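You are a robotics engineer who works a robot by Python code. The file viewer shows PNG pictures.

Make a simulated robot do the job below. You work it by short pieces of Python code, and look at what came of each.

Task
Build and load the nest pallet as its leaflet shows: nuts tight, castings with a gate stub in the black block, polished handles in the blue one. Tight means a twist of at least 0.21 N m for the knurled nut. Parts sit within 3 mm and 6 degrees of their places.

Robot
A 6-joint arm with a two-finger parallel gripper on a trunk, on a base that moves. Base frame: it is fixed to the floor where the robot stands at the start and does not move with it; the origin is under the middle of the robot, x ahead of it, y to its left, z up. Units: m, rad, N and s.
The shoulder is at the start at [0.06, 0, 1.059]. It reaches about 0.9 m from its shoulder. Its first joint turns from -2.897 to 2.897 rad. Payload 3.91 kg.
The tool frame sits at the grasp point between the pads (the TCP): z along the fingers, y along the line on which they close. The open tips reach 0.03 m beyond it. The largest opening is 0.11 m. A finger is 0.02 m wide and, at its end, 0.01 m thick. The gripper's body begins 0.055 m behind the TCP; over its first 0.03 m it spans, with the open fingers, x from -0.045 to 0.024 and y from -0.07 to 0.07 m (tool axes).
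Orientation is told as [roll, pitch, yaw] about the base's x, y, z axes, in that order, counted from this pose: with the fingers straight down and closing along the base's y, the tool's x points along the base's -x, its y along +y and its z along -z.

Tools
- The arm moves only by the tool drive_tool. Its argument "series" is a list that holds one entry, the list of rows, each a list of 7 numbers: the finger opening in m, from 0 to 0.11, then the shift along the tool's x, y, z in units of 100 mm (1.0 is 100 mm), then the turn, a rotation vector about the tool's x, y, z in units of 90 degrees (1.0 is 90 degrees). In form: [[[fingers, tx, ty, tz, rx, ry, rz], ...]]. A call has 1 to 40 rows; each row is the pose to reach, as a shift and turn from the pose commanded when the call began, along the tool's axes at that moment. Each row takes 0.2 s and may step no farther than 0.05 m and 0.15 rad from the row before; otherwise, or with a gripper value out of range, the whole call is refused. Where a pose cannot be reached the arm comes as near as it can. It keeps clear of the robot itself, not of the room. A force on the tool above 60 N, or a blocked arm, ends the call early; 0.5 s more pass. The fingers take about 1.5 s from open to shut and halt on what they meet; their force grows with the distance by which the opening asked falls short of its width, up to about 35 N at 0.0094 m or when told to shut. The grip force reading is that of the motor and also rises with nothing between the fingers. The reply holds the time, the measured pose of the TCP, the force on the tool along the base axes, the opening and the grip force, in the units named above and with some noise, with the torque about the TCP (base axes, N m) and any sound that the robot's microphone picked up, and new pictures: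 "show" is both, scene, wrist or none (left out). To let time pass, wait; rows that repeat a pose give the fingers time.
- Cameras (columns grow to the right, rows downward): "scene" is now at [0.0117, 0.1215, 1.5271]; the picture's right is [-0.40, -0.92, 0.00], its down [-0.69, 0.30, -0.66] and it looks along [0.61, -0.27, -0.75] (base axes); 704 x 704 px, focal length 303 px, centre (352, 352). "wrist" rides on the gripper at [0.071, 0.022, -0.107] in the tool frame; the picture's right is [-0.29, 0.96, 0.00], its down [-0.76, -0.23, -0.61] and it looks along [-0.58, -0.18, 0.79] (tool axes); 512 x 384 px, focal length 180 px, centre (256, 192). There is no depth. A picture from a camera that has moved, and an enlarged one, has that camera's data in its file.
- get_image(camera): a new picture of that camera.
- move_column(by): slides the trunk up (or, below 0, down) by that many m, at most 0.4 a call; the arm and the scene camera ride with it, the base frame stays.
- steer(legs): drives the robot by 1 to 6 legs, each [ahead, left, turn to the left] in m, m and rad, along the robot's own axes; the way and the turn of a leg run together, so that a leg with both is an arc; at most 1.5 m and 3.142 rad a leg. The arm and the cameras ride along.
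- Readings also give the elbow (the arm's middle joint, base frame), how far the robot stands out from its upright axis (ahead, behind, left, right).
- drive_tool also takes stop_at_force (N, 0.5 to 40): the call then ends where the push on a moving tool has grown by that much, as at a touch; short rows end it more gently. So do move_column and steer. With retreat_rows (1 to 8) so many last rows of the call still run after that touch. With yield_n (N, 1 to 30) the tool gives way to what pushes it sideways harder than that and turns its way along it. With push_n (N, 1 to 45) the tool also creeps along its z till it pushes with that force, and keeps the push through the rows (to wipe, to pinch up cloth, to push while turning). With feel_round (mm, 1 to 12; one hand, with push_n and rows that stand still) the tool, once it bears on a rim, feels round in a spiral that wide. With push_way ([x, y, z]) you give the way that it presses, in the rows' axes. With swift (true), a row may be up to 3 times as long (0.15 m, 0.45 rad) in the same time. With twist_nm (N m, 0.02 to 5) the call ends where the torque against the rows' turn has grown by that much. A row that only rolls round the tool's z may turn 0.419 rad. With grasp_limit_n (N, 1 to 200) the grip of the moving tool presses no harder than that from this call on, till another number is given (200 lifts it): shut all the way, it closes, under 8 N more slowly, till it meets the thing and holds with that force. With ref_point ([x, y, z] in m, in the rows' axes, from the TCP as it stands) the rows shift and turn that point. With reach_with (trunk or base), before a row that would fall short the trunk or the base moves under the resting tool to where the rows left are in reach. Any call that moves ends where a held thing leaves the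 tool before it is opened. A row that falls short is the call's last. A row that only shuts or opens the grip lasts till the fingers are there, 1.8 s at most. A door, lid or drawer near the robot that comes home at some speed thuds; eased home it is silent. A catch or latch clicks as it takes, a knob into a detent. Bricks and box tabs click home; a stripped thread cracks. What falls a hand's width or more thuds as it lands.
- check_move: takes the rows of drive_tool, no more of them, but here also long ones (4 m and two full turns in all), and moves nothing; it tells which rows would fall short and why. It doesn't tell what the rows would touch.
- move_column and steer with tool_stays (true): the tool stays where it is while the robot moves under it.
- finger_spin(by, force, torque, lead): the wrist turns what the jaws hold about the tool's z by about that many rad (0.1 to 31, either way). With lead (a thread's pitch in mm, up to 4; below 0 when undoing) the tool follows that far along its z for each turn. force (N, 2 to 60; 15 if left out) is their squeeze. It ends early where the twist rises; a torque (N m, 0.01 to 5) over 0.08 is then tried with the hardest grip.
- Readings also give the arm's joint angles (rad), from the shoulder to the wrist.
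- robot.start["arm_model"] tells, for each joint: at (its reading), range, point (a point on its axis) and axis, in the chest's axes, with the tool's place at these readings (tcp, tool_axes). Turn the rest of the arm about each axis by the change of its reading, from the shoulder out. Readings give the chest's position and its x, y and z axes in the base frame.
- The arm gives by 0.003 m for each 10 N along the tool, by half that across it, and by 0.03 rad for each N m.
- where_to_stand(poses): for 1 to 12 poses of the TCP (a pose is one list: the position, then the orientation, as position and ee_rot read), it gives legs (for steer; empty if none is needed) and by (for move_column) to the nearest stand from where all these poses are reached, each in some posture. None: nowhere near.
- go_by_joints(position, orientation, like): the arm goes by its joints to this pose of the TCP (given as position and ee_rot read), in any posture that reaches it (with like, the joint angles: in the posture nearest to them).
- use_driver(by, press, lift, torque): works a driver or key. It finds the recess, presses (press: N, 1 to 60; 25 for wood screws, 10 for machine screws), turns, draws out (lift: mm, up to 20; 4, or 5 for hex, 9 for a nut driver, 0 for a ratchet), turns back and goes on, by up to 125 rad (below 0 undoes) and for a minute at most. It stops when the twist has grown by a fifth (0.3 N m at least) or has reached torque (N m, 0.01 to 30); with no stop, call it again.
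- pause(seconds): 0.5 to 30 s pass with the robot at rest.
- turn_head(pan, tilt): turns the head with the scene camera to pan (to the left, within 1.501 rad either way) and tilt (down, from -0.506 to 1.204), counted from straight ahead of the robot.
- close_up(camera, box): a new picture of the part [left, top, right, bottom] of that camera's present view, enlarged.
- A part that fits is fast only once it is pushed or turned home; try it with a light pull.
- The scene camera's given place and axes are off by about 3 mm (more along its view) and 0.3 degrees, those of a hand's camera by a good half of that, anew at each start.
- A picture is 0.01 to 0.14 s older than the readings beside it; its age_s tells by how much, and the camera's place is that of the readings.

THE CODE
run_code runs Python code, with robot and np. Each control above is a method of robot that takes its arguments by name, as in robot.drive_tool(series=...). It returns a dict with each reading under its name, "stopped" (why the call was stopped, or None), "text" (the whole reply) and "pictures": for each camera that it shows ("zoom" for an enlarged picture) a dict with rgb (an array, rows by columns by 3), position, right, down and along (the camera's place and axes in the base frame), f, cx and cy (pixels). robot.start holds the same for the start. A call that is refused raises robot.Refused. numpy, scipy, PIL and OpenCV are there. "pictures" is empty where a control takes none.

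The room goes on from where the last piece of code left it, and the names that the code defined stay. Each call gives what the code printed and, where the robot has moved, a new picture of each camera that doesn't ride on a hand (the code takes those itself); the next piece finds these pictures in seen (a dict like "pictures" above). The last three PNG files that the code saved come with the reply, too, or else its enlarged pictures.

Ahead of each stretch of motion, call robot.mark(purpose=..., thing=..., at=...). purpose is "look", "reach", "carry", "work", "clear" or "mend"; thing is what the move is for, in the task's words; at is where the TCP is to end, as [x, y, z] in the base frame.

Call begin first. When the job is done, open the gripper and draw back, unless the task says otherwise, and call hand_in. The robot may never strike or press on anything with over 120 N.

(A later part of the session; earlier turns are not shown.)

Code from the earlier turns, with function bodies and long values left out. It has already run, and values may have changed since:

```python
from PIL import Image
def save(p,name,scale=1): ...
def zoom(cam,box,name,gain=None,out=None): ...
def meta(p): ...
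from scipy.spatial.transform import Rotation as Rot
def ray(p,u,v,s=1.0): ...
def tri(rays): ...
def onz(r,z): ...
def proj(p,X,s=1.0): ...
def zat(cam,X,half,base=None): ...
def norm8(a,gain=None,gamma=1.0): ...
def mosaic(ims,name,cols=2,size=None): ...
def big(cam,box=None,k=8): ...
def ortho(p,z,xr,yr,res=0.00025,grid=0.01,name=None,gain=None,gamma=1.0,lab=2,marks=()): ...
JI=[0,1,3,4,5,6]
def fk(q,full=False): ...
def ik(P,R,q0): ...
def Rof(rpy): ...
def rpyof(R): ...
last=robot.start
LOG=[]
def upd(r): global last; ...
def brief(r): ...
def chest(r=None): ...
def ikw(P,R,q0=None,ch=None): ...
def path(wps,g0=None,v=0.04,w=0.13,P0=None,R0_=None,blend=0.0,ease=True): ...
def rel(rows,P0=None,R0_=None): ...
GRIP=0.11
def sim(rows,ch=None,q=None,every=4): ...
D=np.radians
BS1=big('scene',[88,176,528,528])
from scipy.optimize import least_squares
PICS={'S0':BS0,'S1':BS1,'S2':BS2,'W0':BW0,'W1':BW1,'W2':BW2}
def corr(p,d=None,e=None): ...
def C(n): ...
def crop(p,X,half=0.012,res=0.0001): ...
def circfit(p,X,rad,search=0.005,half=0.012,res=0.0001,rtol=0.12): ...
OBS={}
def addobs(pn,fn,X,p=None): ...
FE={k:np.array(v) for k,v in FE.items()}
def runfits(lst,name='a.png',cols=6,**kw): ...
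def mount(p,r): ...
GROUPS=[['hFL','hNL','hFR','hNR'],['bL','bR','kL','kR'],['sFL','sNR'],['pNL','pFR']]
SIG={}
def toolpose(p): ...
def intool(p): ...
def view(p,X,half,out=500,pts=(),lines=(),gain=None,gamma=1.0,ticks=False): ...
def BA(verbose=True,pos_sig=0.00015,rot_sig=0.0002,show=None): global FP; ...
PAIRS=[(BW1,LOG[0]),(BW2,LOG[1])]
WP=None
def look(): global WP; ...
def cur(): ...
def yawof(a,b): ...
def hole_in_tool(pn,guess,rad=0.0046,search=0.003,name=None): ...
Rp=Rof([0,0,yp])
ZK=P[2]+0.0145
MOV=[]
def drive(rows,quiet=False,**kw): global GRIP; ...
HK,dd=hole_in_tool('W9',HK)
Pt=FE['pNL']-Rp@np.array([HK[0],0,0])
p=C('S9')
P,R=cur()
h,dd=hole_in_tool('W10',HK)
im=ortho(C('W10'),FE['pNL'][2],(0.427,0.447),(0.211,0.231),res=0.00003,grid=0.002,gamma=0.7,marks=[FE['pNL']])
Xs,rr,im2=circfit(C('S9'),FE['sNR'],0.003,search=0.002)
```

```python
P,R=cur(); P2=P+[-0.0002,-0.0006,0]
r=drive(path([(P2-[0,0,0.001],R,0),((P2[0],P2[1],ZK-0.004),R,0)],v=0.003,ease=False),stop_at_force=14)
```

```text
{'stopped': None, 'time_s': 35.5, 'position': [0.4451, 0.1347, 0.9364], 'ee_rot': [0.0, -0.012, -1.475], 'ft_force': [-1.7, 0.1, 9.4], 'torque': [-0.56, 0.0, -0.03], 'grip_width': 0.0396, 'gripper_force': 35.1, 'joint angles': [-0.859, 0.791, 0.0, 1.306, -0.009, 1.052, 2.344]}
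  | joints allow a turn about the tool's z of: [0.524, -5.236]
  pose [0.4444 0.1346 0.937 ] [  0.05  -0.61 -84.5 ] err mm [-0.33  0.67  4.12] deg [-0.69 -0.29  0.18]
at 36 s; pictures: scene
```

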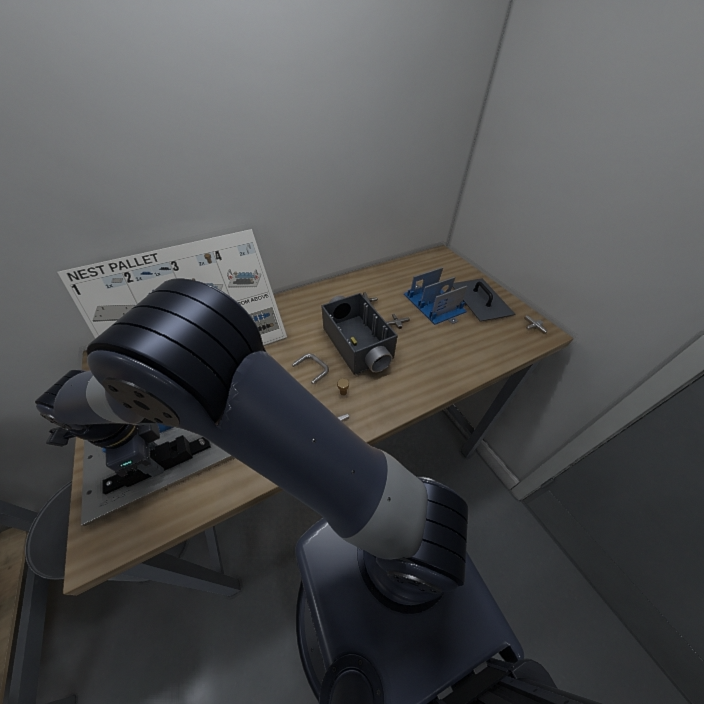

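```python
PICS['S10']=big('scene',[264,352,352,440])
FE['n1']=np.array([0.633,0.073,0.922]);FE['n2']=np.array([0.461,-0.277,0.922])
PICS['S7b']=PICS['S7']
ims=[]
for n,f in [('S0','n1'),('S1','n1'),('S7','n1'),('S1','n2'),('W0','n2'),('S10','n2')]:
    Xn,rr,im=circfit(C(n),FE[f],0.0138,search=0.008,half=0.025,res=0.00015,rtol=0.06); addobs(n,f,Xn); ims.append(im); print(n,f,Xn,rr*2)
mosaic(ims,'a.png',cols=3)
for f in('n1','n2'): print(f,tri([ray(C(n),*OBS[(n,g)]) for n,g in OBS if g==f]))
```

```text
S0 n1 [0.636 0.067 0.922] 0.027547764418509268
S1 n1 [0.6361 0.0663 0.922 ] 0.027602758228766528
S7 n1 [0.6361 0.0663 0.922 ] 0.027595234382378816
S1 n2 [ 0.468  -0.2847  0.922 ] 0.026881442543168963
W0 n2 [ 0.4679 -0.2846  0.922 ] 0.02706837147915042
S10 n2 [ 0.4683 -0.2847  0.922 ] 0.026581113196857232
n1 (array([0.6375, 0.0668, 0.9205]), [0.0, 0.03, 0.03])
n2 (array([ 0.4684, -0.2847,  0.9216]), [0.07, 0.12, 0.15])
at 36 s; pictures: a.png
```

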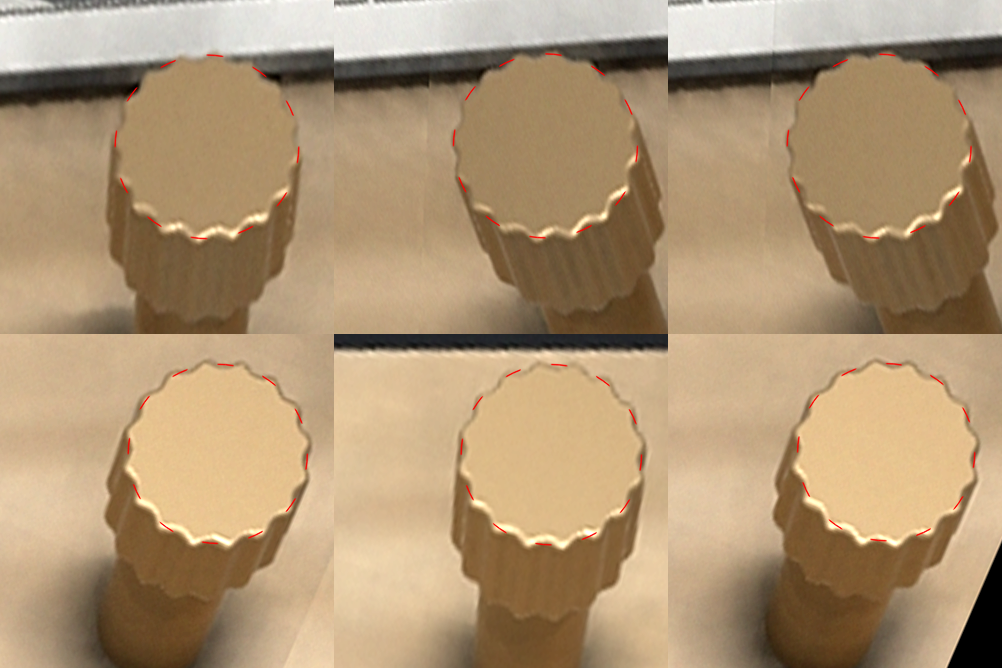

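```python
GROUPS.append(['n1','n2'])
for k in OBS:
    if k[1] in('n1','n2'): SIG[k]=0.00025
BA(show=['n1','n2'])
LT=[tri([ray(C('S0'),*((np.array(a)-176)*8)),ray(corr(dict(BS1['base'],cam='scene')),*b)]) for a,b in [((181,238),(58,270)),((335,205),(252,229))]]; print('leaflet top',LT)
P,R=cur()
robot.mark(purpose='clear',thing='black block',at=(P+[0,0,0.05]).tolist())
r=drive([(P+[0,0,0.0035],R,0.0),(P+[0,0,0.0035],R,0.056)]+path([(P+[0,0,0.055],R,0.056)],P0=P+[0,0,0.0035],R0_=R,g0=0.056,v=0.03,ease=False))
Rn=Rof([0,0,0]); n=FE['n1']; ZN=n[2]-0.011+0.03
robot.mark(purpose='reach',thing='knurled nut',at=[n[0],n[1],ZN])
rows=path([((0.47,0.125,1.01),Rof([0,0,D(-70)]),0.05),((n[0]-0.01,n[1],1.0),Rn,0.046),((n[0],n[1],0.965),Rn,0.046)],blend=1.0)
r=drive(rows)
PICS['W11']=big('wrist',[128,96,384,288],k=4); save(PICS['W11']['base'],'w.png',2)
Xn,rr,im=circfit(C('W11'),FE['n1'],0.0136,search=0.003,half=0.025,res=0.0001,rtol=0.04); print(Xn-FE['n1'],rr*2); Image.fromarray(im).save('a.png')
```

```text
W0 kL [ 0.11 -0.31]
cost 37.9 n 48 FP [0.0297 0.0096 0.0009]
scene [-3.6238  1.2415  7.1673 -1.8345  5.4638 -2.523 ] +- [0.8376 1.3566 0.8887 1.6955 1.0032 0.7684]
wrist [-0.9138 -1.5366 -2.1783  3.7785 -2.5925  2.9034] +- [0.1184 0.582  0.8617 1.0394 0.4098 0.5184]
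n1 [0.6373 0.0668 0.9208] [0.69 0.33 1.27]
n2 [ 0.469  -0.2849  0.9208] [0.6  0.28 1.28]
{'W0': [-0.2, 0.0, -0.5, 0.3, 0.3, -0.1], 'W1': [0.3, -0.1, 0.4, -0.3, -0.4, 0.1]}
leaflet top [(array([0.8357, 0.2239, 1.143 ]), [1.09, 1.09]), (array([ 0.8606, -0.1962,  1.1435]), [0.01, 0.01])]
{'stopped': None, 'time_s': 37.0, 'position': [0.446, 0.135, 0.9888], 'ee_rot': [0.0, 0.004, -1.482], 'ft_force': [-0.6, -0.2, 0.3], 'torque': [0.0, 0.0, -0.01], 'grip_width': 0.0554, 'gripper_force': 0.0, 'joint angles': [-0.855, 0.709, 0.0, 1.265, 0.002, 1.162, 2.342]}
  | joints allow a turn about the tool's z of: [0.524, -5.236]
  pose [0.4446 0.1358 0.9888] [  0.06   0.21 -84.99] err mm [ 0.25  1.16 -3.13] deg [ 0.82  0.07 -0.49]
{'stopped': None, 'time_s': 41.1, 'position': [0.6393, 0.0668, 0.9634], 'ee_rot': [0.001, 0.001, 0.002], 'ft_force': [0.1, 1.0, -0.2], 'torque': [-0.01, -0.01, 0.0], 'grip_width': 0.0466, 'gripper_force': 0.2, 'joint angles': [-0.541, 1.023, 0.0, 0.773, 0.002, 1.346, 0.543]}
  | joints allow a turn about the tool's z of: [2.443, -3.491]
  pose [0.6385 0.0665 0.9633] [-0.01  0.25  0.15] err mm [ 1.19 -0.31 -1.7 ] deg [-0.01  0.25  0.15]
[0.0003 0.0005 0.    ] 0.026808961266225038
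at 41 s; pictures: scene, w.png, a.png
```

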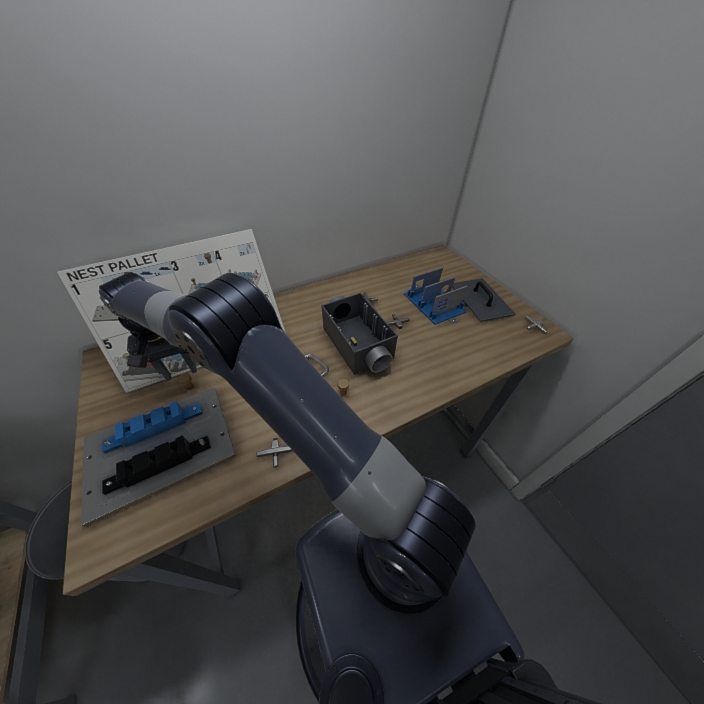

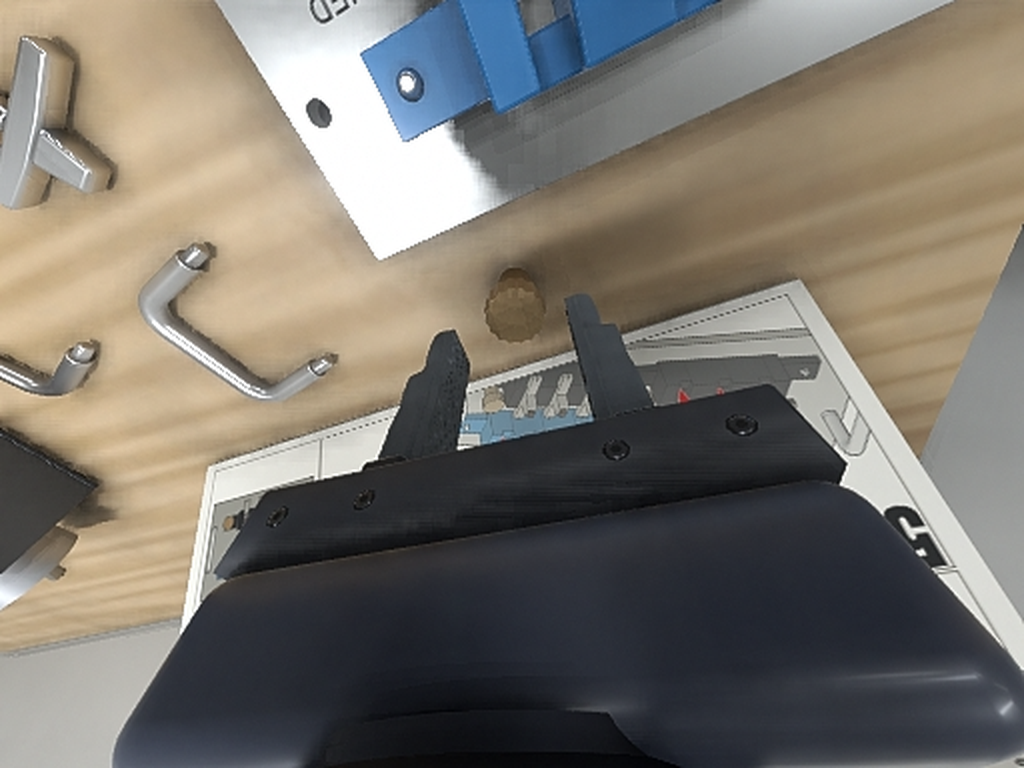

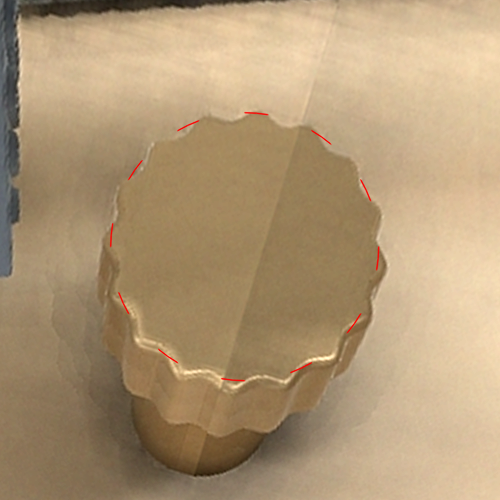

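```python
addobs('W11','n1',Xn)
PICS['W11b']=big('wrist',[0,0,256,192],k=4)
runfits([('W11b','hFR',0.0046),('W11b','pFR',0.0022)],search=0.002,rtol=0.05)
BA(show=['n1','n2','sFL','sNR','hFR','pFR'])
def mountstats():
    E=[]
    for p,r in PAIRS:
        P,R=toolpose(p); E.append(np.r_[R.T@(np.array(r['position'])-P),Rot.from_matrix(R.T@Rof(r['ee_rot'])).as_rotvec()])
    E=np.array(E)*1000; print(len(E),'mean',E.mean(0).round(2),'sd',E.std(0).round(2)); return E.mean(0)/1000
mountstats()
```

```text
W11b hFR [0.5429 0.0143 0.8936] 9.92
W11b pFR [0.5463 0.0549 0.9079] 4.26
   W0 kL [ 0.09 -0.29]
cost 40.3 n 51 FP [0.0297 0.0096 0.0008]
scene [-3.6962  0.969   7.2358 -2.4063  5.5135 -2.7899] +- [0.822  1.3096 0.8237 1.5029 0.9711 0.6285]
wrist [-0.9801 -1.4822 -2.0778  4.2449 -2.4217  2.6964] +- [0.1134 0.5783 0.802  0.8739 0.3897 0.3901]
hFR [0.5431 0.0142 0.8936] [0.18 0.17 1.  ]
n1 [0.6379 0.0671 0.9199] [0.41 0.17 1.17]
n2 [ 0.4695 -0.285   0.9199] [0.51 0.28 1.17]
pFR [0.5464 0.0548 0.9079] [0.2  0.17 1.  ]
sFL [0.5301 0.2298 0.9178] [0.19 0.2  1.  ]
sNR [0.4529 0.0461 0.9178] [0.22 0.18 1.01]
{'W0': [-0.2, -0.0, -0.4, 0.3, 0.3, -0.1], 'W1': [0.2, -0.1, 0.5, -0.3, -0.4, 0.1]}
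15 mean [-0.49  0.44 -0.06  0.16 -1.   -0.33] sd [0.83 0.66 0.56 1.32 1.38 1.01]
at 41 s; pictures: a.png
```

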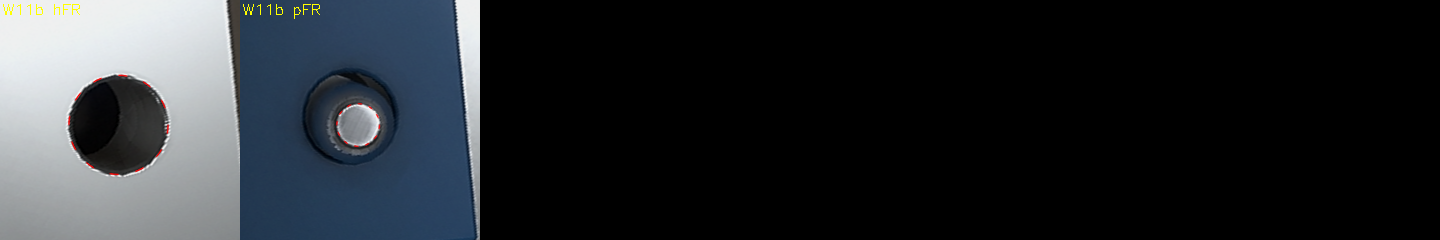

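```python
n=FE['n1']; ZN=n[2]-0.011+0.03; Pg=np.array([n[0],n[1],ZN])
r=drive(path([(Pg,Rn,0.04)],v=0.01,ease=False))
P,R=cur(); print('nut in tool',R.T@(n-P)*1000)
```

```text
{'stopped': None, 'time_s': 42.2, 'position': [0.6366, 0.0656, 0.9383], 'ee_rot': [-0.005, -0.002, 0.002], 'ft_force': [-1.1, 0.0, -0.3], 'torque': [-0.02, 0.01, 0.0], 'grip_width': 0.0401, 'gripper_force': 0.1, 'joint angles': [-0.543, 1.045, 0.0, 0.81, -0.005, 1.286, 0.548]}
  | joints allow a turn about the tool's z of: [2.443, -3.491]
  pose [0.6371 0.0656 0.9378] [-0.31 -0.17  0.11] err mm [-0.86 -1.5  -1.09] deg [-0.31 -0.17  0.11]
nut in tool [-0.8125  1.5953 17.9083]
at 42 s; pictures: scene
```

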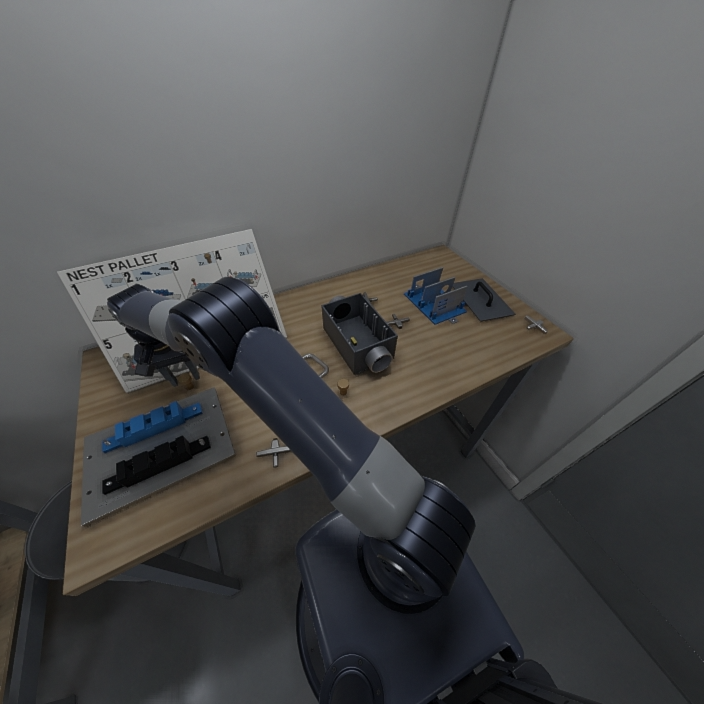

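```python
CH=(np.array([0.0522,-0.2553,1.0595]),Rot.from_euler('z',0.0057).as_matrix())
def jtrace(m,ch=None):
    ch=ch or m.get('chx',CH)
    q,_=ikw(m['P0'],m['R0'],m['q0'],ch); Q=[q]
    for p,r_,g in m['rows']: q,_=ikw(p,r_,q,ch); Q.append(q)
    qa,_=ikw(m['P'],m['R'],m['q'],ch); return np.array(Q)[:,JI],qa[JI]
for m in MOV:
    Q,qa=jtrace(m); d=np.diff(Q,axis=0)
    print('stop' if m['stopped'] else 'ok  ','total',np.round((Q[-1]-Q[0])*1000,1),'laststep',np.round(d[-1]*1000,1),'ERR',np.round((qa-Q[-1])*1000,1))
```

```text
ok   total [-3.1 12.7 -4.7  4.  -5.3  0.5] laststep [-1.5  6.4 -2.4  2.  -2.6  0.3] ERR [ 0.5  1.1 -0.8  2.5  1.1 -0.3]
stop total [  0.   46.4  22.9   0.1 -69.3  -0.2] laststep [ 0.   6.9  2.8  0.  -9.7 -0. ] ERR [  0.4 -22.8 -11.4   1.2  33.8  -3.2]
ok   total [  0.5  22.   12.8   0.1 -34.8  -0.6] laststep [ 0.   4.8  1.9  0.  -6.8 -0. ] ERR [ -6.   -3.2  -8.9 -13.4  18.    9.6]
ok   total [ -0.  -79.5 -49.3   0.6 128.8  -1.3] laststep [ -0.  -35.2 -26.2   0.3  61.4  -0.6] ERR [  3.    1.6   7.8  11.  -19.5   1.4]
ok   total [  315.5   309.6  -490.2    -2.    183.9 -1798. ] laststep [  2.2  16.1  -3.1  -0.  -13.   -2.2] ERR [ 2.1  7.  -8.2  2.2  4.9 -5.2]
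ok   total [ -2.   24.4  29.3  -2.2 -57.5   5.1] laststep [ -0.7   8.6   9.   -0.7 -18.8   1.7] ERR [-0.7 -3.2  9.8 -6.4 -6.3  0.7]
at 42 s; pictures: none, as the robot has not moved
```

```python
P,R=cur()
Pg=n-R@np.array([0,0,0.019])
r=drive(path([(Pg,R,0.036)],v=0.001,ease=False)+[(Pg,R,0.0)])
P,R=cur(); print('nut in tool (if unmoved)',R.T@(n-P)*1000)
PICS['W12']=big('wrist',[192,96,320,240],k=8)
def nut_in_tool(pn,zt,name='a.png'):
    p=intool(PICS[pn]); X=np.array([0,0,zt])
    Xn,rr,im=circfit(p,X,0.0135,search=0.003,half=0.02,res=0.0001,rtol=0.03); Image.fromarray(im).save(name); return Xn,rr*2
HN,dd=nut_in_tool('W12',(R.T@(n-P))[2]); print(HN*1000,dd)
Q,qa=jtrace(MOV[-1]); print(np.round((Q[-1]-Q[0])*1000,1),np.round((qa-Q[-1])*1000,1))
```

```text
{'stopped': None, 'time_s': 43.4, 'position': [0.6375, 0.0671, 0.9406], 'ee_rot': [-0.002, -0.002, 0.002], 'ft_force': [-0.2, -0.2, 0.6], 'torque': [-0.03, -0.06, 0.01], 'grip_width': 0.0271, 'gripper_force': 34.8, 'joint angles': [-0.543, 1.045, 0.0, 0.803, -0.003, 1.288, 0.548]}
  | joints allow a turn about the tool's z of: [2.443, -3.491]
  pose [0.6373 0.0681 0.9402] [-0.06 -0.23  0.14] err mm [-0.58  0.91  1.3 ] deg [ 0.25 -0.06  0.04]
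nut in tool (if unmoved) [-0.5471 -0.9902 20.3004]
[ 0.3458 -0.3    20.3004] 0.02692363157187949
[ -1.5   3.4 -10.2   0.    6.8   1.5] [-0.7 -3.6  3.   3.2 -2.5 -0.8]
at 43 s; pictures: scene, a.png
```

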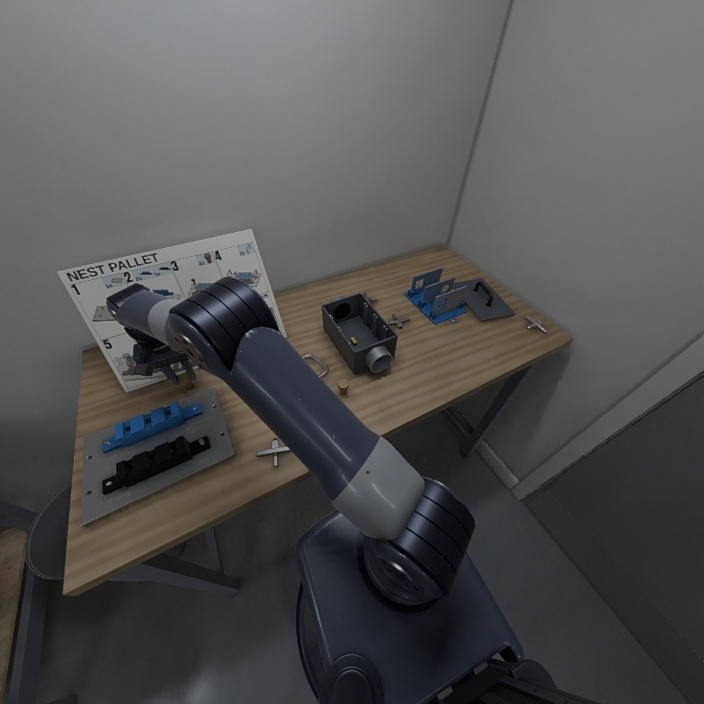

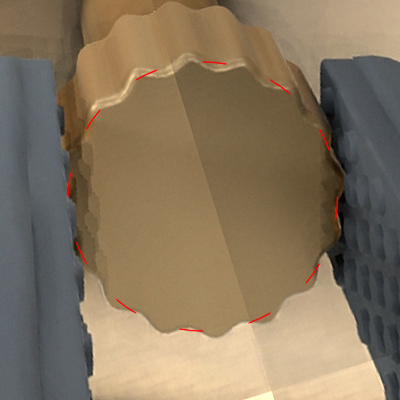

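```python
P,R=cur(); s=FE['sFL']; NL=0.0613
robot.mark(purpose='carry',thing='knurled nut',at=[s[0],s[1],s[2]+NL])
Ph=s-Rn@np.array([0.0003,0,NL+0.004])
rows=path([(P+[0,0,0.06],R,0),((0.59,0.17,1.02),Rn,0),(Ph+[0,0,0.03],Rn,0),(Ph+[0,0,0.012],Rn,0)],v=0.03,blend=0.8)
rows+=path([(Ph,Rn,0)],P0=rows[-1][0],R0_=Rn,g0=0,v=0.004,ease=False)
r=drive(rows)
def nutcheck(s,wn,sn):
    P,R=cur(); b=P+R@np.array([HN[0],HN[1]/2,NL]); print('nut bottom - stud top',(b-s)*1000)
    PICS[wn]=big('wrist',[192,96,320,240],k=8); sc=robot.get_image(camera='scene')['pictures']['scene']; u,v=proj(sc,s)
    PICS[sn]=big('scene',[u-20,v-20,u+20,v+20])
    th=np.linspace(0,2*np.pi,40); ring=lambda c,r_: c+r_*np.stack([np.cos(th),np.sin(th),0*th],-1)
    mosaic([view(C(k),s,0.025,700,lines=[ring(b,0.008),ring(s-[0,0,0.013],0.004)],gamma=0.7)['rgb'] for k in(wn,sn)],'a.png')
nutcheck(s,'W13','S13')
Q,qa=jtrace(MOV[-1]); print(np.round((Q[-1]-Q[0])*1000,1),np.round((qa-Q[-1])*1000,1))
```

```text
{'stopped': None, 'time_s': 46.8, 'position': [0.532, 0.2306, 0.984], 'ee_rot': [0.001, 0.004, 0.002], 'ft_force': [0.4, 0.8, 0.3], 'torque': [0.02, 0.04, 0.01], 'grip_width': 0.0271, 'gripper_force': 35.4, 'joint angles': [-0.848, 1.091, 0.0, 0.581, 0.003, 1.471, 0.852]}
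  | joints allow a turn about the tool's z of: [2.094, -3.84]
  pose [0.5327 0.2315 0.9833] [0.07 0.23 0.19] err mm [2.35 1.64 0.22] deg [0.07 0.23 0.19]
nut bottom - stud top [2.0539 1.568  4.2209]
[-306.5   41.5 -213.     3.1  174.4  308.1] [  2.3  12.3 -24.4   3.9  13.9  -6. ]
at 47 s; pictures: scene, a.png
```

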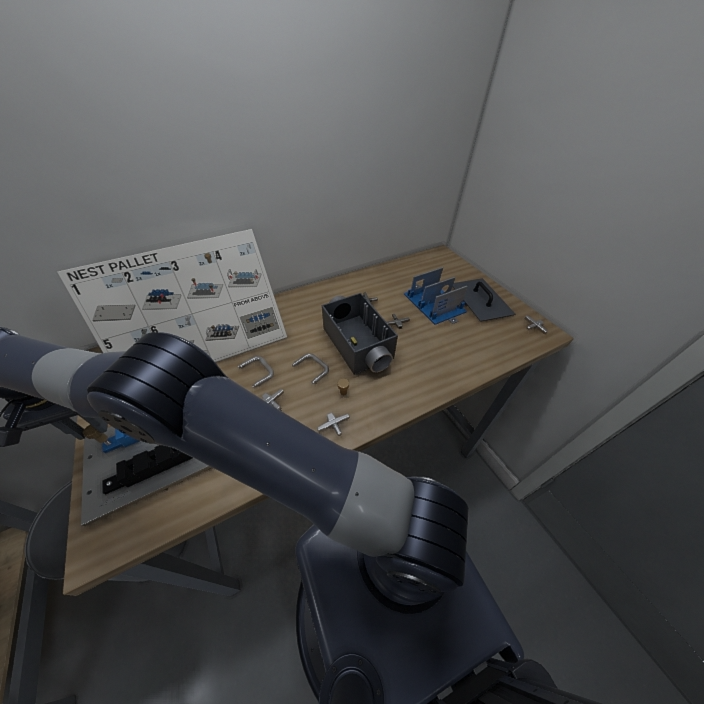

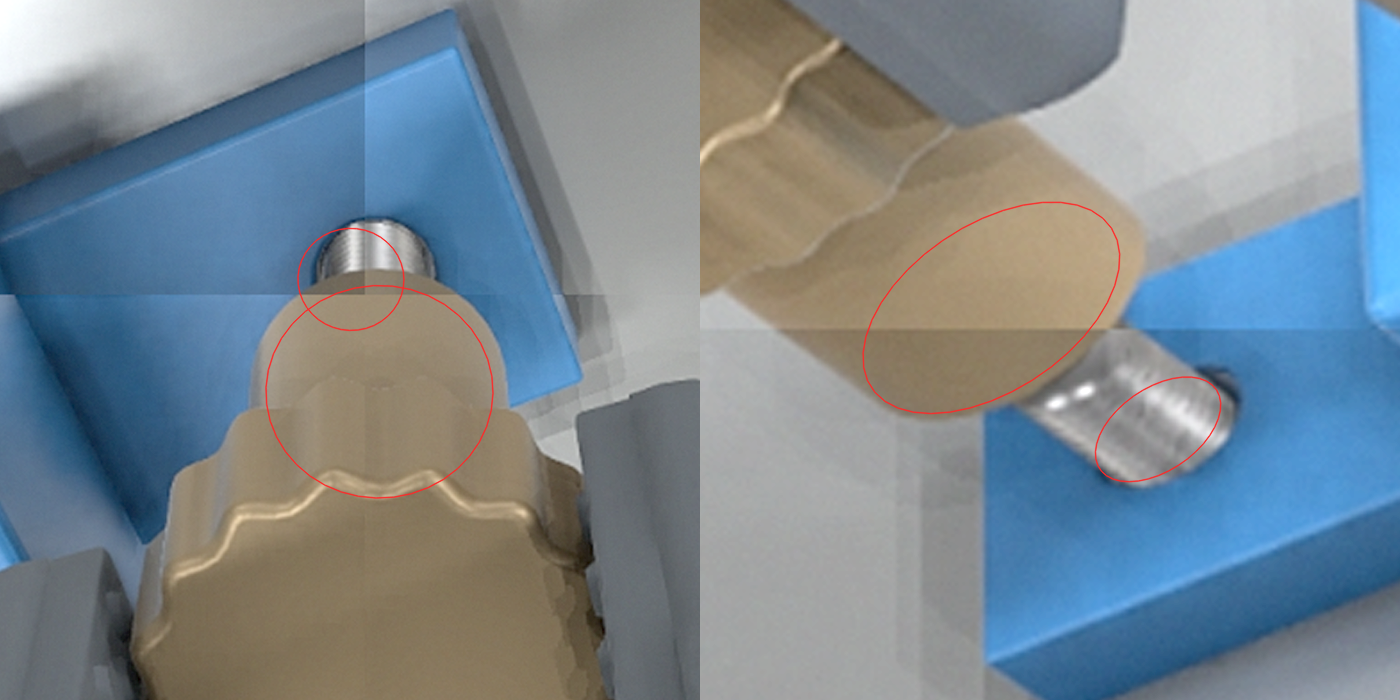

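```python
print(meta(WP)); print(meta(PICS['W13']['base'])); print({k:v for k,v in PICS['W13'].items() if k not in('rgb','base')})
PICS['W14']=big('wrist',[128,0,384,192],k=4); print(meta(PICS['W14']['base']))
PICS['S14']=big('scene',[0,440,176,528])
for pn,f,rad in [('W14','hFL',0.0047),('W14','hNL',0.0047),('W14','pNL',0.0022),('S14','hNL',0.0046),('S14','hFL',0.0046)]:
    Xn,rr,im=circfit(C(pn),FE[f],rad,search=0.003,rtol=0.04); print(pn,f,(Xn-FE[f])*1000,rr*2)
save(PICS['W14']['base'],'w.png',2)
```

```text
{'position': array([0.4617, 0.2529, 1.0908]), 'right': array([ 0.2867,  0.958 , -0.0007]), 'down': array([ 0.7628, -0.2279,  0.6051]), 'along': array([ 0.5795, -0.1741, -0.7961]), 'f': 180.1, 'cx': 256.0, 'cy': 192.0, 'age_s': 0.037, 'cam': 'wrist'}
{'position': array([0.4617, 0.2529, 1.0908]), 'right': array([ 0.2867,  0.958 , -0.0007]), 'down': array([ 0.7628, -0.2279,  0.6051]), 'along': array([ 0.5795, -0.1741, -0.7961]), 'f': 180.1, 'cx': 256.0, 'cy': 192.0, 'age_s': 0.037}
{'position': array([0.4617, 0.2529, 1.0908]), 'right': array([ 0.2867,  0.958 , -0.0007]), 'down': array([ 0.7628, -0.2279,  0.6051]), 'along': array([ 0.5795, -0.1741, -0.7961]), 'f': 1440.6, 'cx': 512.0, 'cy': 768.0, 'age_s': 0.037, 'cam': 'wrist'}
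{'position': array([0.4617, 0.2529, 1.0908]), 'right': array([ 0.2867,  0.958 , -0.0007]), 'down': array([ 0.7628, -0.2279,  0.6051]), 'along': array([ 0.5795, -0.1741, -0.7961]), 'f': 180.1, 'cx': 256.0, 'cy': 192.0, 'age_s': 0.037}
W14 hFL [0.2725 1.6743 0.    ] 0.009093167007041058
W14 hNL [0.1043 1.543  0.    ] 0.009249137089197145
W14 pNL [-0.0125  1.5958  0.    ] 0.004324950023224012
S14 hNL [0.1365 0.0089 0.    ] 0.009206532203748606
S14 hFL [ 0.1443 -0.0066  0.    ] 0.009060352602602528
at 47 s; pictures: w.png
```

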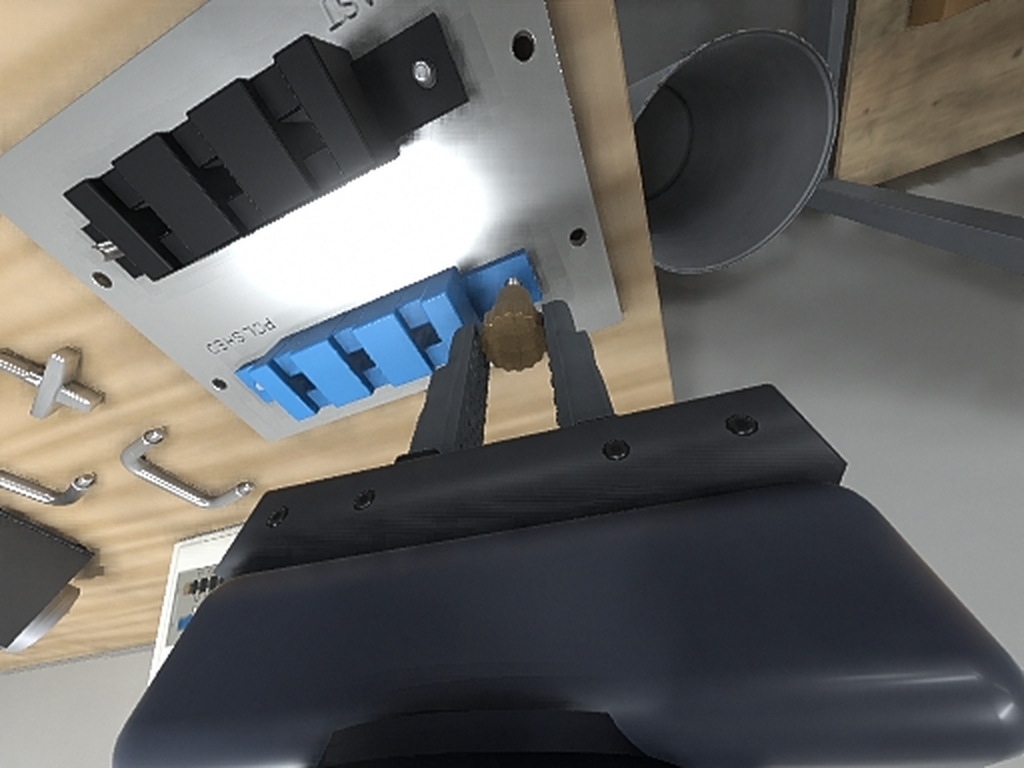

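```python
RAD={'hFL':0.0046,'hNL':0.0046,'hFR':0.0046,'hNR':0.0046,'pNL':0.0022,'pFR':0.0022,'sFL':0.003,'sNR':0.003}
def zoomat(cam,X,base,half=0.016):
    b=corr(dict(base,cam=cam)); u,v=proj(b,X); dz=(X-b['position'])@b['along']; H,W=base['rgb'].shape[:2]
    if dz<=0 or not(4<u<W-4 and 4<v<H-4): return None
    h=max(half/dz*b['f']*1.5,H/16); hx=h*W/H
    l=int(np.clip(u-hx,0,W-2*hx)); t=int(np.clip(v-h,0,H-2*h))
    z=robot.close_up(camera=cam,box=[l,t,int(l+2*hx),int(t+2*h)])['pictures']['zoom']; z['cam']=cam; return z
LOC=np.zeros(6)
def localize(feats,search=0.003,name='loc.png',verbose=True):
    global LOC
    obs=[];ims=[]
    for f in feats:
        z=zoomat('wrist',FE[f],WP)
        if z is None: print('not in view',f); continue
        c=corr(z); Xn,rr,im=circfit(c,FE[f],RAD[f],search=search,rtol=0.03); obs.append((z,FE[f],proj(c,Xn))); ims.append(im)
        if verbose: print('  ',f,((Xn-FE[f])*1000).round(2),round(rr*2000,2))
    def res(e):
        o=[e/np.r_[[0.0012]*2,0.0007,[0.002]*3]]
        for z,X,uv in obs:
            c=corr(z,None,e); o.append((proj(c,X)-uv)/c['f']*((X-c['position'])@c['along'])/0.00015)
        return np.concatenate(o)
    o=least_squares(res,np.zeros(6),x_scale=0.001,loss='soft_l1',f_scale=2); LOC=o.x
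    if name: mosaic(ims,name,cols=len(ims))
    P,R=truepose(); print('  true-read mm',((P-cur()[0])*1000).round(2),'deg',np.degrees(LOC[3:]).round(2),'cost',round(o.cost,1))
    return P,R
def truepose():
    P,R=cur(); c=corr(WP)['position']; dR=Rot.from_rotvec(LOC[3:]).as_matrix()
    return c+LOC[:3]+dR@(P-c), dR@R
def shift(rows):
    """rows given in true coordinates -> reading coordinates"""
    P,R=cur(); Pt,Rt=truepose(); dR=R@Rt.T
    return [(P+(p-Pt),dR@r_,g) for p,r_,g in rows]
P,R=localize(['hFL','hNL','pNL','hFR','hNR'])
b=P+R@np.array([HN[0],HN[1]/2,NL]); print((b-s)*1000)
r=drive(shift(path([(P+(s+[0,0,0.0015]-b),R,0)],P0=P,R0_=R,v=0.0015,ease=False)))
P,R=localize(['hFL','hNL','pNL','hFR','hNR'])
b=P+R@np.array([HN[0],HN[1]/2,NL]); print((b-s)*1000)
```

```text
hFL [0.28 1.64 0.  ] 9.09
   hNL [0.1  1.54 0.  ] 9.25
   pNL [-0.   1.6  0. ] 4.3
   hFR [0.5  2.15 0.  ] 9.28
   hNR [0.54 1.76 0.  ] 9.31
  true-read mm [-0.19 -1.58 -0.14] deg [-0.09 -0.02 -0.1 ] cost 3.7
[ 1.884  -0.1086  4.0839]
{'stopped': None, 'time_s': 47.7, 'position': [0.529, 0.231, 0.9811], 'ee_rot': [0.001, 0.004, 0.002], 'ft_force': [0.6, 0.2, -1.9], 'torque': [-0.02, 0.01, 0.01], 'grip_width': 0.0271, 'gripper_force': 35.1, 'joint angles': [-0.852, 1.089, 0.0, 0.592, 0.003, 1.463, 0.855]}
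  | joints allow a turn about the tool's z of: [2.094, -3.84]
  pose [0.5292 0.2315 0.9814] [0.07 0.31 0.12] err mm [-1.69 -0.1   0.69] deg [-0.    0.08 -0.07]
   hFL [-0.84  0.9   0.  ] 9.12
   hNL [-1.17  0.93  0.  ] 9.27
   pNL [-1.39  0.88  0.  ] 4.3
   hFR [-1.03  1.01  0.  ] 9.27
   hNR [-1.02  0.73  0.  ] 9.09
  true-read mm [ 1.09 -0.8  -0.4 ] deg [-0.09 -0.04 -0.02] cost 3.8
[-0.4725  0.6834  1.9218]
at 48 s; pictures: scene, loc.png
```

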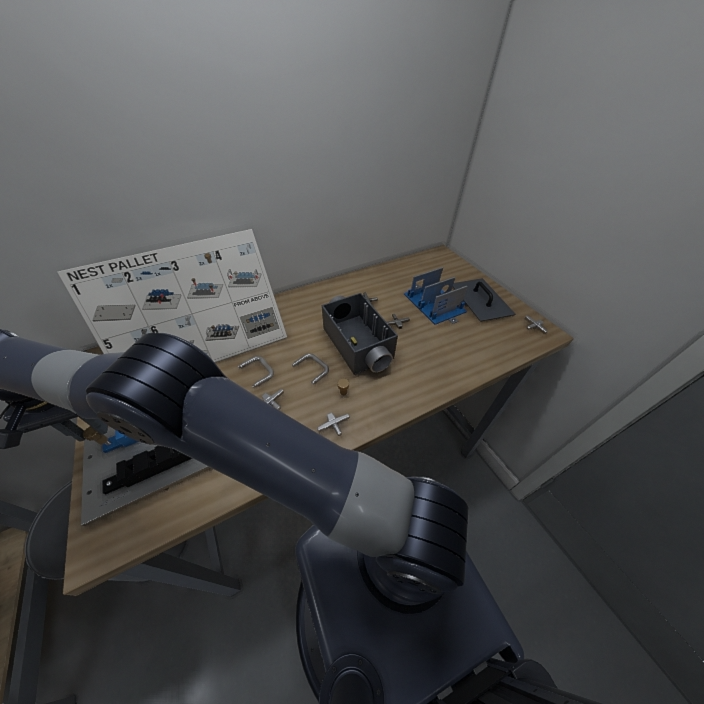

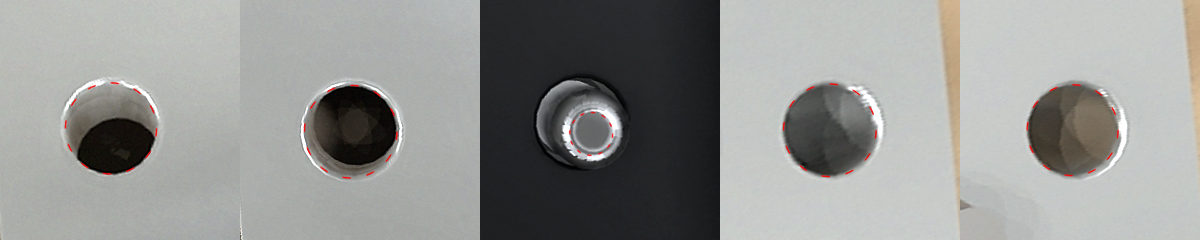

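```python
r=upd(robot.pause(seconds=0.5)); brief(r); look(); print(cur()[0],np.degrees(rpyof(cur()[1])))
P,R=localize(['hFL','hNL','pNL','hFR','hNR'],name=None)
b=P+R@np.array([HN[0],HN[1]/2,NL]); print((b-s)*1000)
```

```text
{'stopped': None, 'time_s': 48.2, 'position': [0.5292, 0.2308, 0.9812], 'ee_rot': [0.001, 0.004, 0.002], 'ft_force': [0.0, -0.1, -0.8], 'torque': [0.01, 0.01, 0.0], 'grip_width': 0.0271, 'gripper_force': 34.8, 'joint angles': [-0.852, 1.089, 0.0, 0.592, 0.003, 1.463, 0.855]}
  | mean force: [0.24, 0.2, -0.97]
[0.5294 0.2314 0.9814] [0.0849 0.3106 0.1103]
   hFL [-0.86  0.94  0.  ] 9.12
   hNL [-1.15  0.95  0.  ] 9.24
   pNL [-1.38  0.92  0.  ] 4.3
   hFR [-1.08  1.14  0.  ] 9.24
   hNR [-1.02  0.86  0.  ] 9.08
  true-read mm [ 1.08 -0.82 -0.35] deg [-0.1  -0.04 -0.02] cost 3.7
[-0.2918  0.5823  1.9706]
at 48 s; pictures: scene, 320_zoom.png, 321_zoom.png, 322_zoom.png
```

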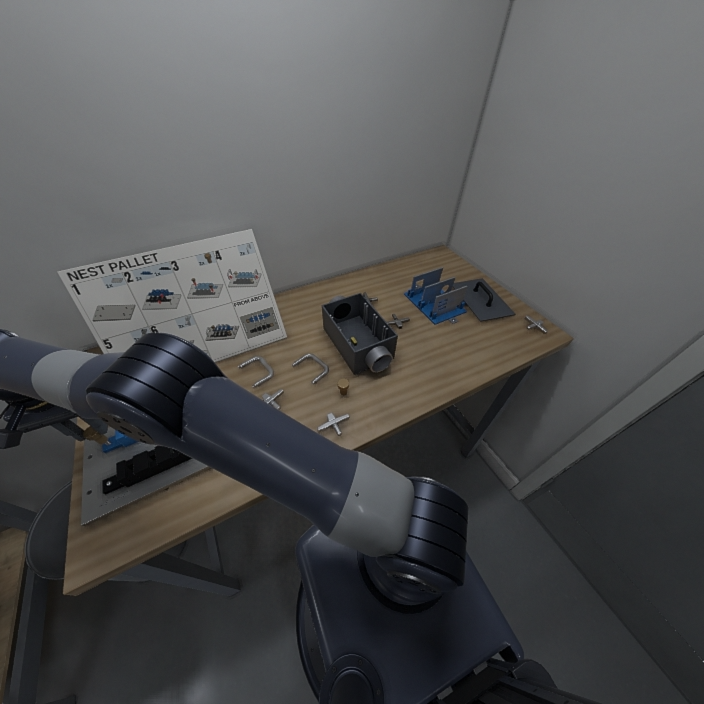

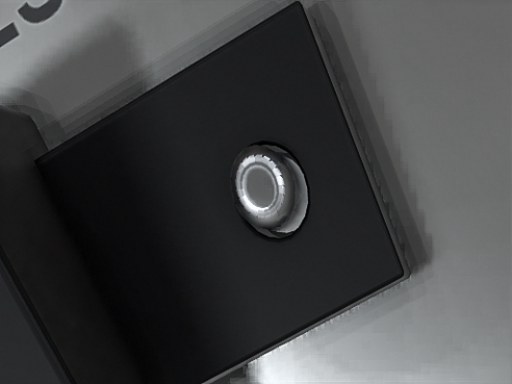

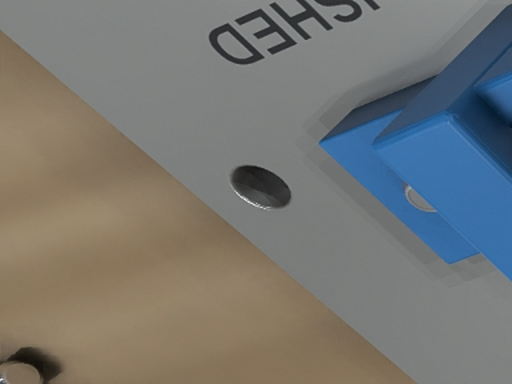

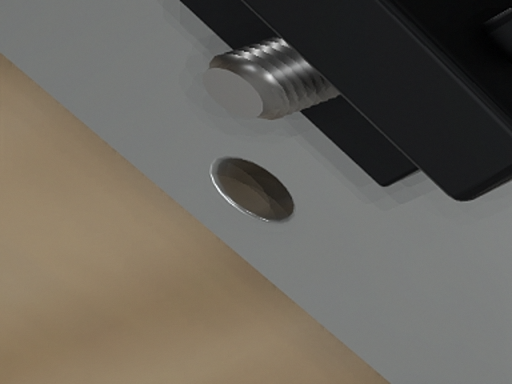

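```python
r=drive(shift(path([(P+[0.0001,-0.0003,-0.003],R,0),(P+[0.0001,-0.0003,-0.016],R,0)],P0=P,R0_=R,v=0.002,ease=False)),stop_at_force=4)
P,R=localize(['hFL','hNL','pNL','hFR','hNR'])
b=P+R@np.array([HN[0],HN[1]/2,NL]); print((b-s)*1000)
nutcheck(s,'W15','S15')
```

```text
{'stopped': "stopped in row 4: the force on the tool changed by as much as was asked; the commanded pose now lies on the row's line, as far along as the tool got", 'time_s': 49.6, 'position': [0.5294, 0.2297, 0.9782], 'ee_rot': [0.001, 0.005, 0.002], 'ft_force': [-0.1, -0.5, -0.3], 'torque': [0.01, 0.02, 0.01], 'grip_width': 0.0271, 'gripper_force': 35.0, 'joint angles': [-0.852, 1.087, 0.0, 0.602, 0.005, 1.45, 0.855]}
  | joints allow a turn about the tool's z of: [2.094, -3.84]
  pose [0.5301 0.2307 0.9778] [0.16 0.27 0.08] err mm [ 0.67 -0.39 12.42] deg [ 0.08 -0.04 -0.03]
   hFL [0.26 1.53 0.  ] 9.14
   hNL [-0.02  1.56  0.  ] 9.26
   pNL [-0.28  1.57  0.  ] 4.3
   hFR [-0.2   2.06  0.  ] 9.25
   hNR [-0.05  1.97  0.  ] 9.06
  true-read mm [ 0.05 -1.33 -0.24] deg [-0.15  0.01  0.  ] cost 3.9
[-0.5536 -0.5868 -1.4999]
nut bottom - stud top [-0.5935  0.9052 -1.258 ]
at 50 s; pictures: scene, loc.png, a.png
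```

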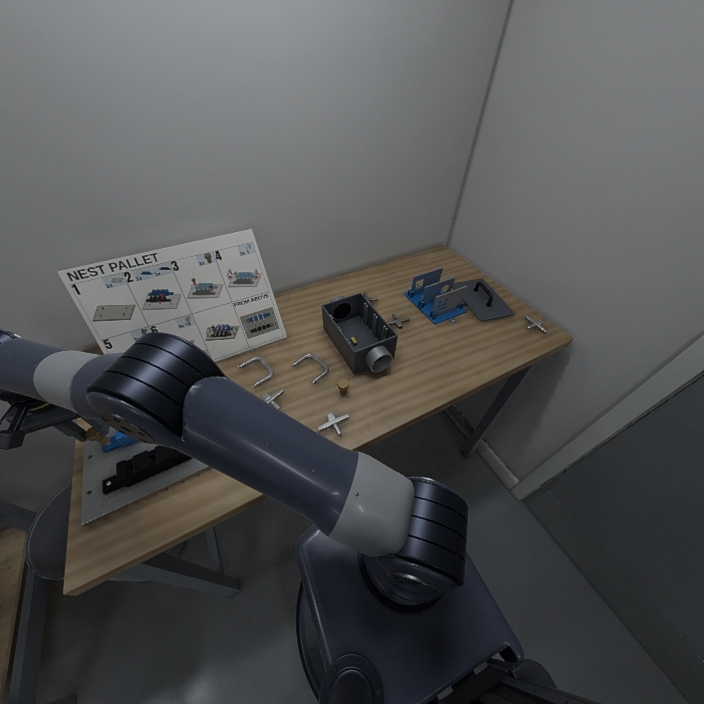

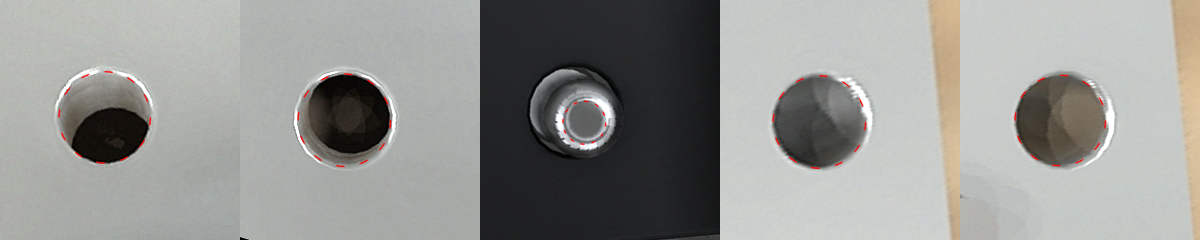

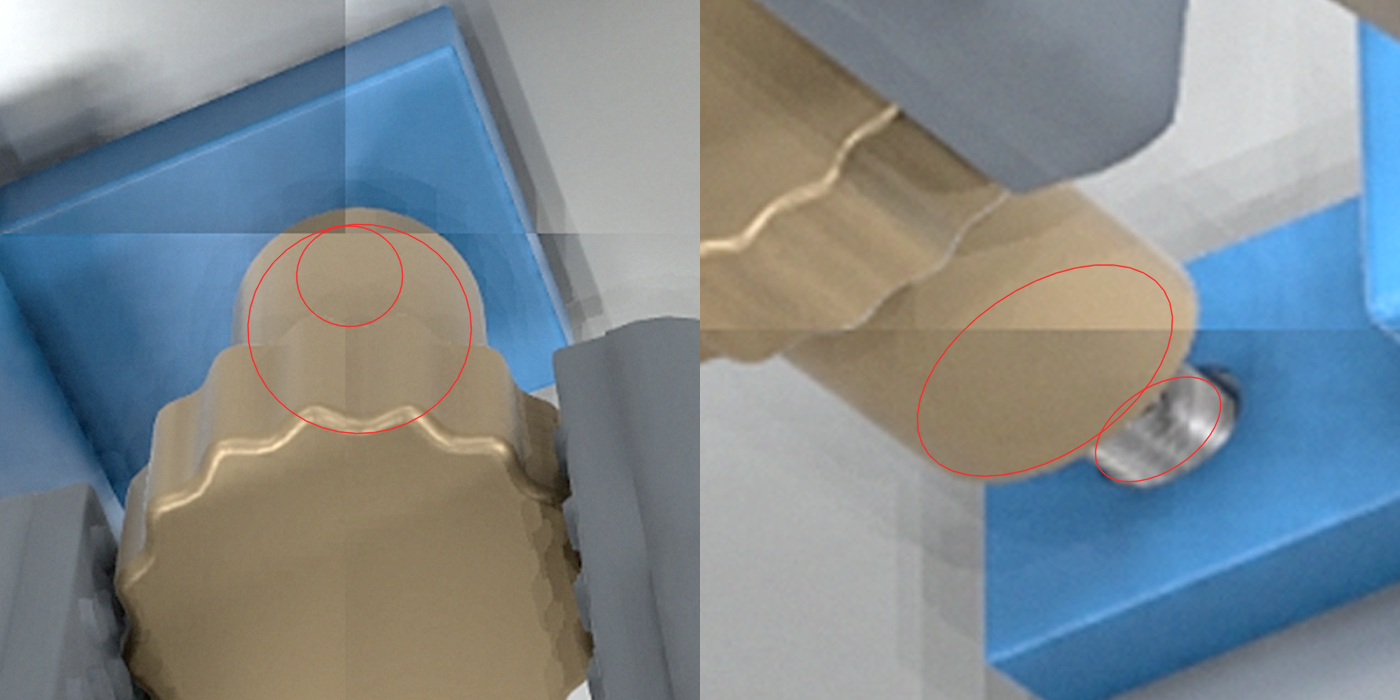

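```python
def raw(rows,**kw):
    r=upd(robot.drive_tool(series=[rows],**kw)); look(); brief(r); print('  pose',cur()[0],np.degrees(rpyof(cur()[1])).round(2)); return r
robot.mark(purpose='work',thing='knurled nut',at=[s[0],s[1],0.9655])
angs=list(np.linspace(0,-3.0,9)[1:])+list(np.linspace(-3.0,1.9,14)[1:])
r=raw([[0,0,0,0,0,0,a/(np.pi/2)] for a in angs],push_n=4,twist_nm=0.2)
```

```text
{'stopped': 'stopped in row 8: the torque grew by the amount asked; the commanded pose is now the measured one', 'time_s': 51.7, 'position': [0.5307, 0.2296, 0.9686], 'ee_rot': [0.0, -0.001, 2.384], 'ft_force': [2.0, -1.9, 1.1], 'torque': [-0.04, -0.01, 0.01], 'grip_width': 0.0271, 'gripper_force': 35.0, 'joint angles': [-0.852, 1.096, 0.0, 0.616, 0.002, 1.429, -1.527]}
  | joints allow a turn about the tool's z of: [4.538, -1.396]
  pose [0.53   0.2299 0.9678] [  0.06  -0.1  136.62]
at 52 s; pictures: scene
```

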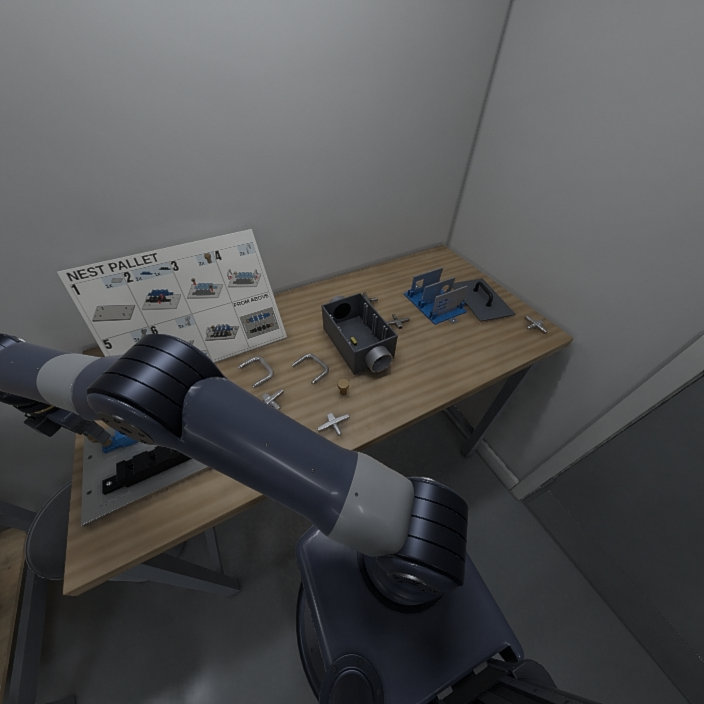

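```python
nutcheck(s,'W16','S16')
print(nut_in_tool('W16',0.0203,'b.png'))
```

```text
nut bottom - stud top [  0.1173   0.0121 -11.2627]
(array([-0.0015, -0.0004,  0.0203]), np.float64(0.026940734696198055))
at 52 s; pictures: a.png, b.png
```

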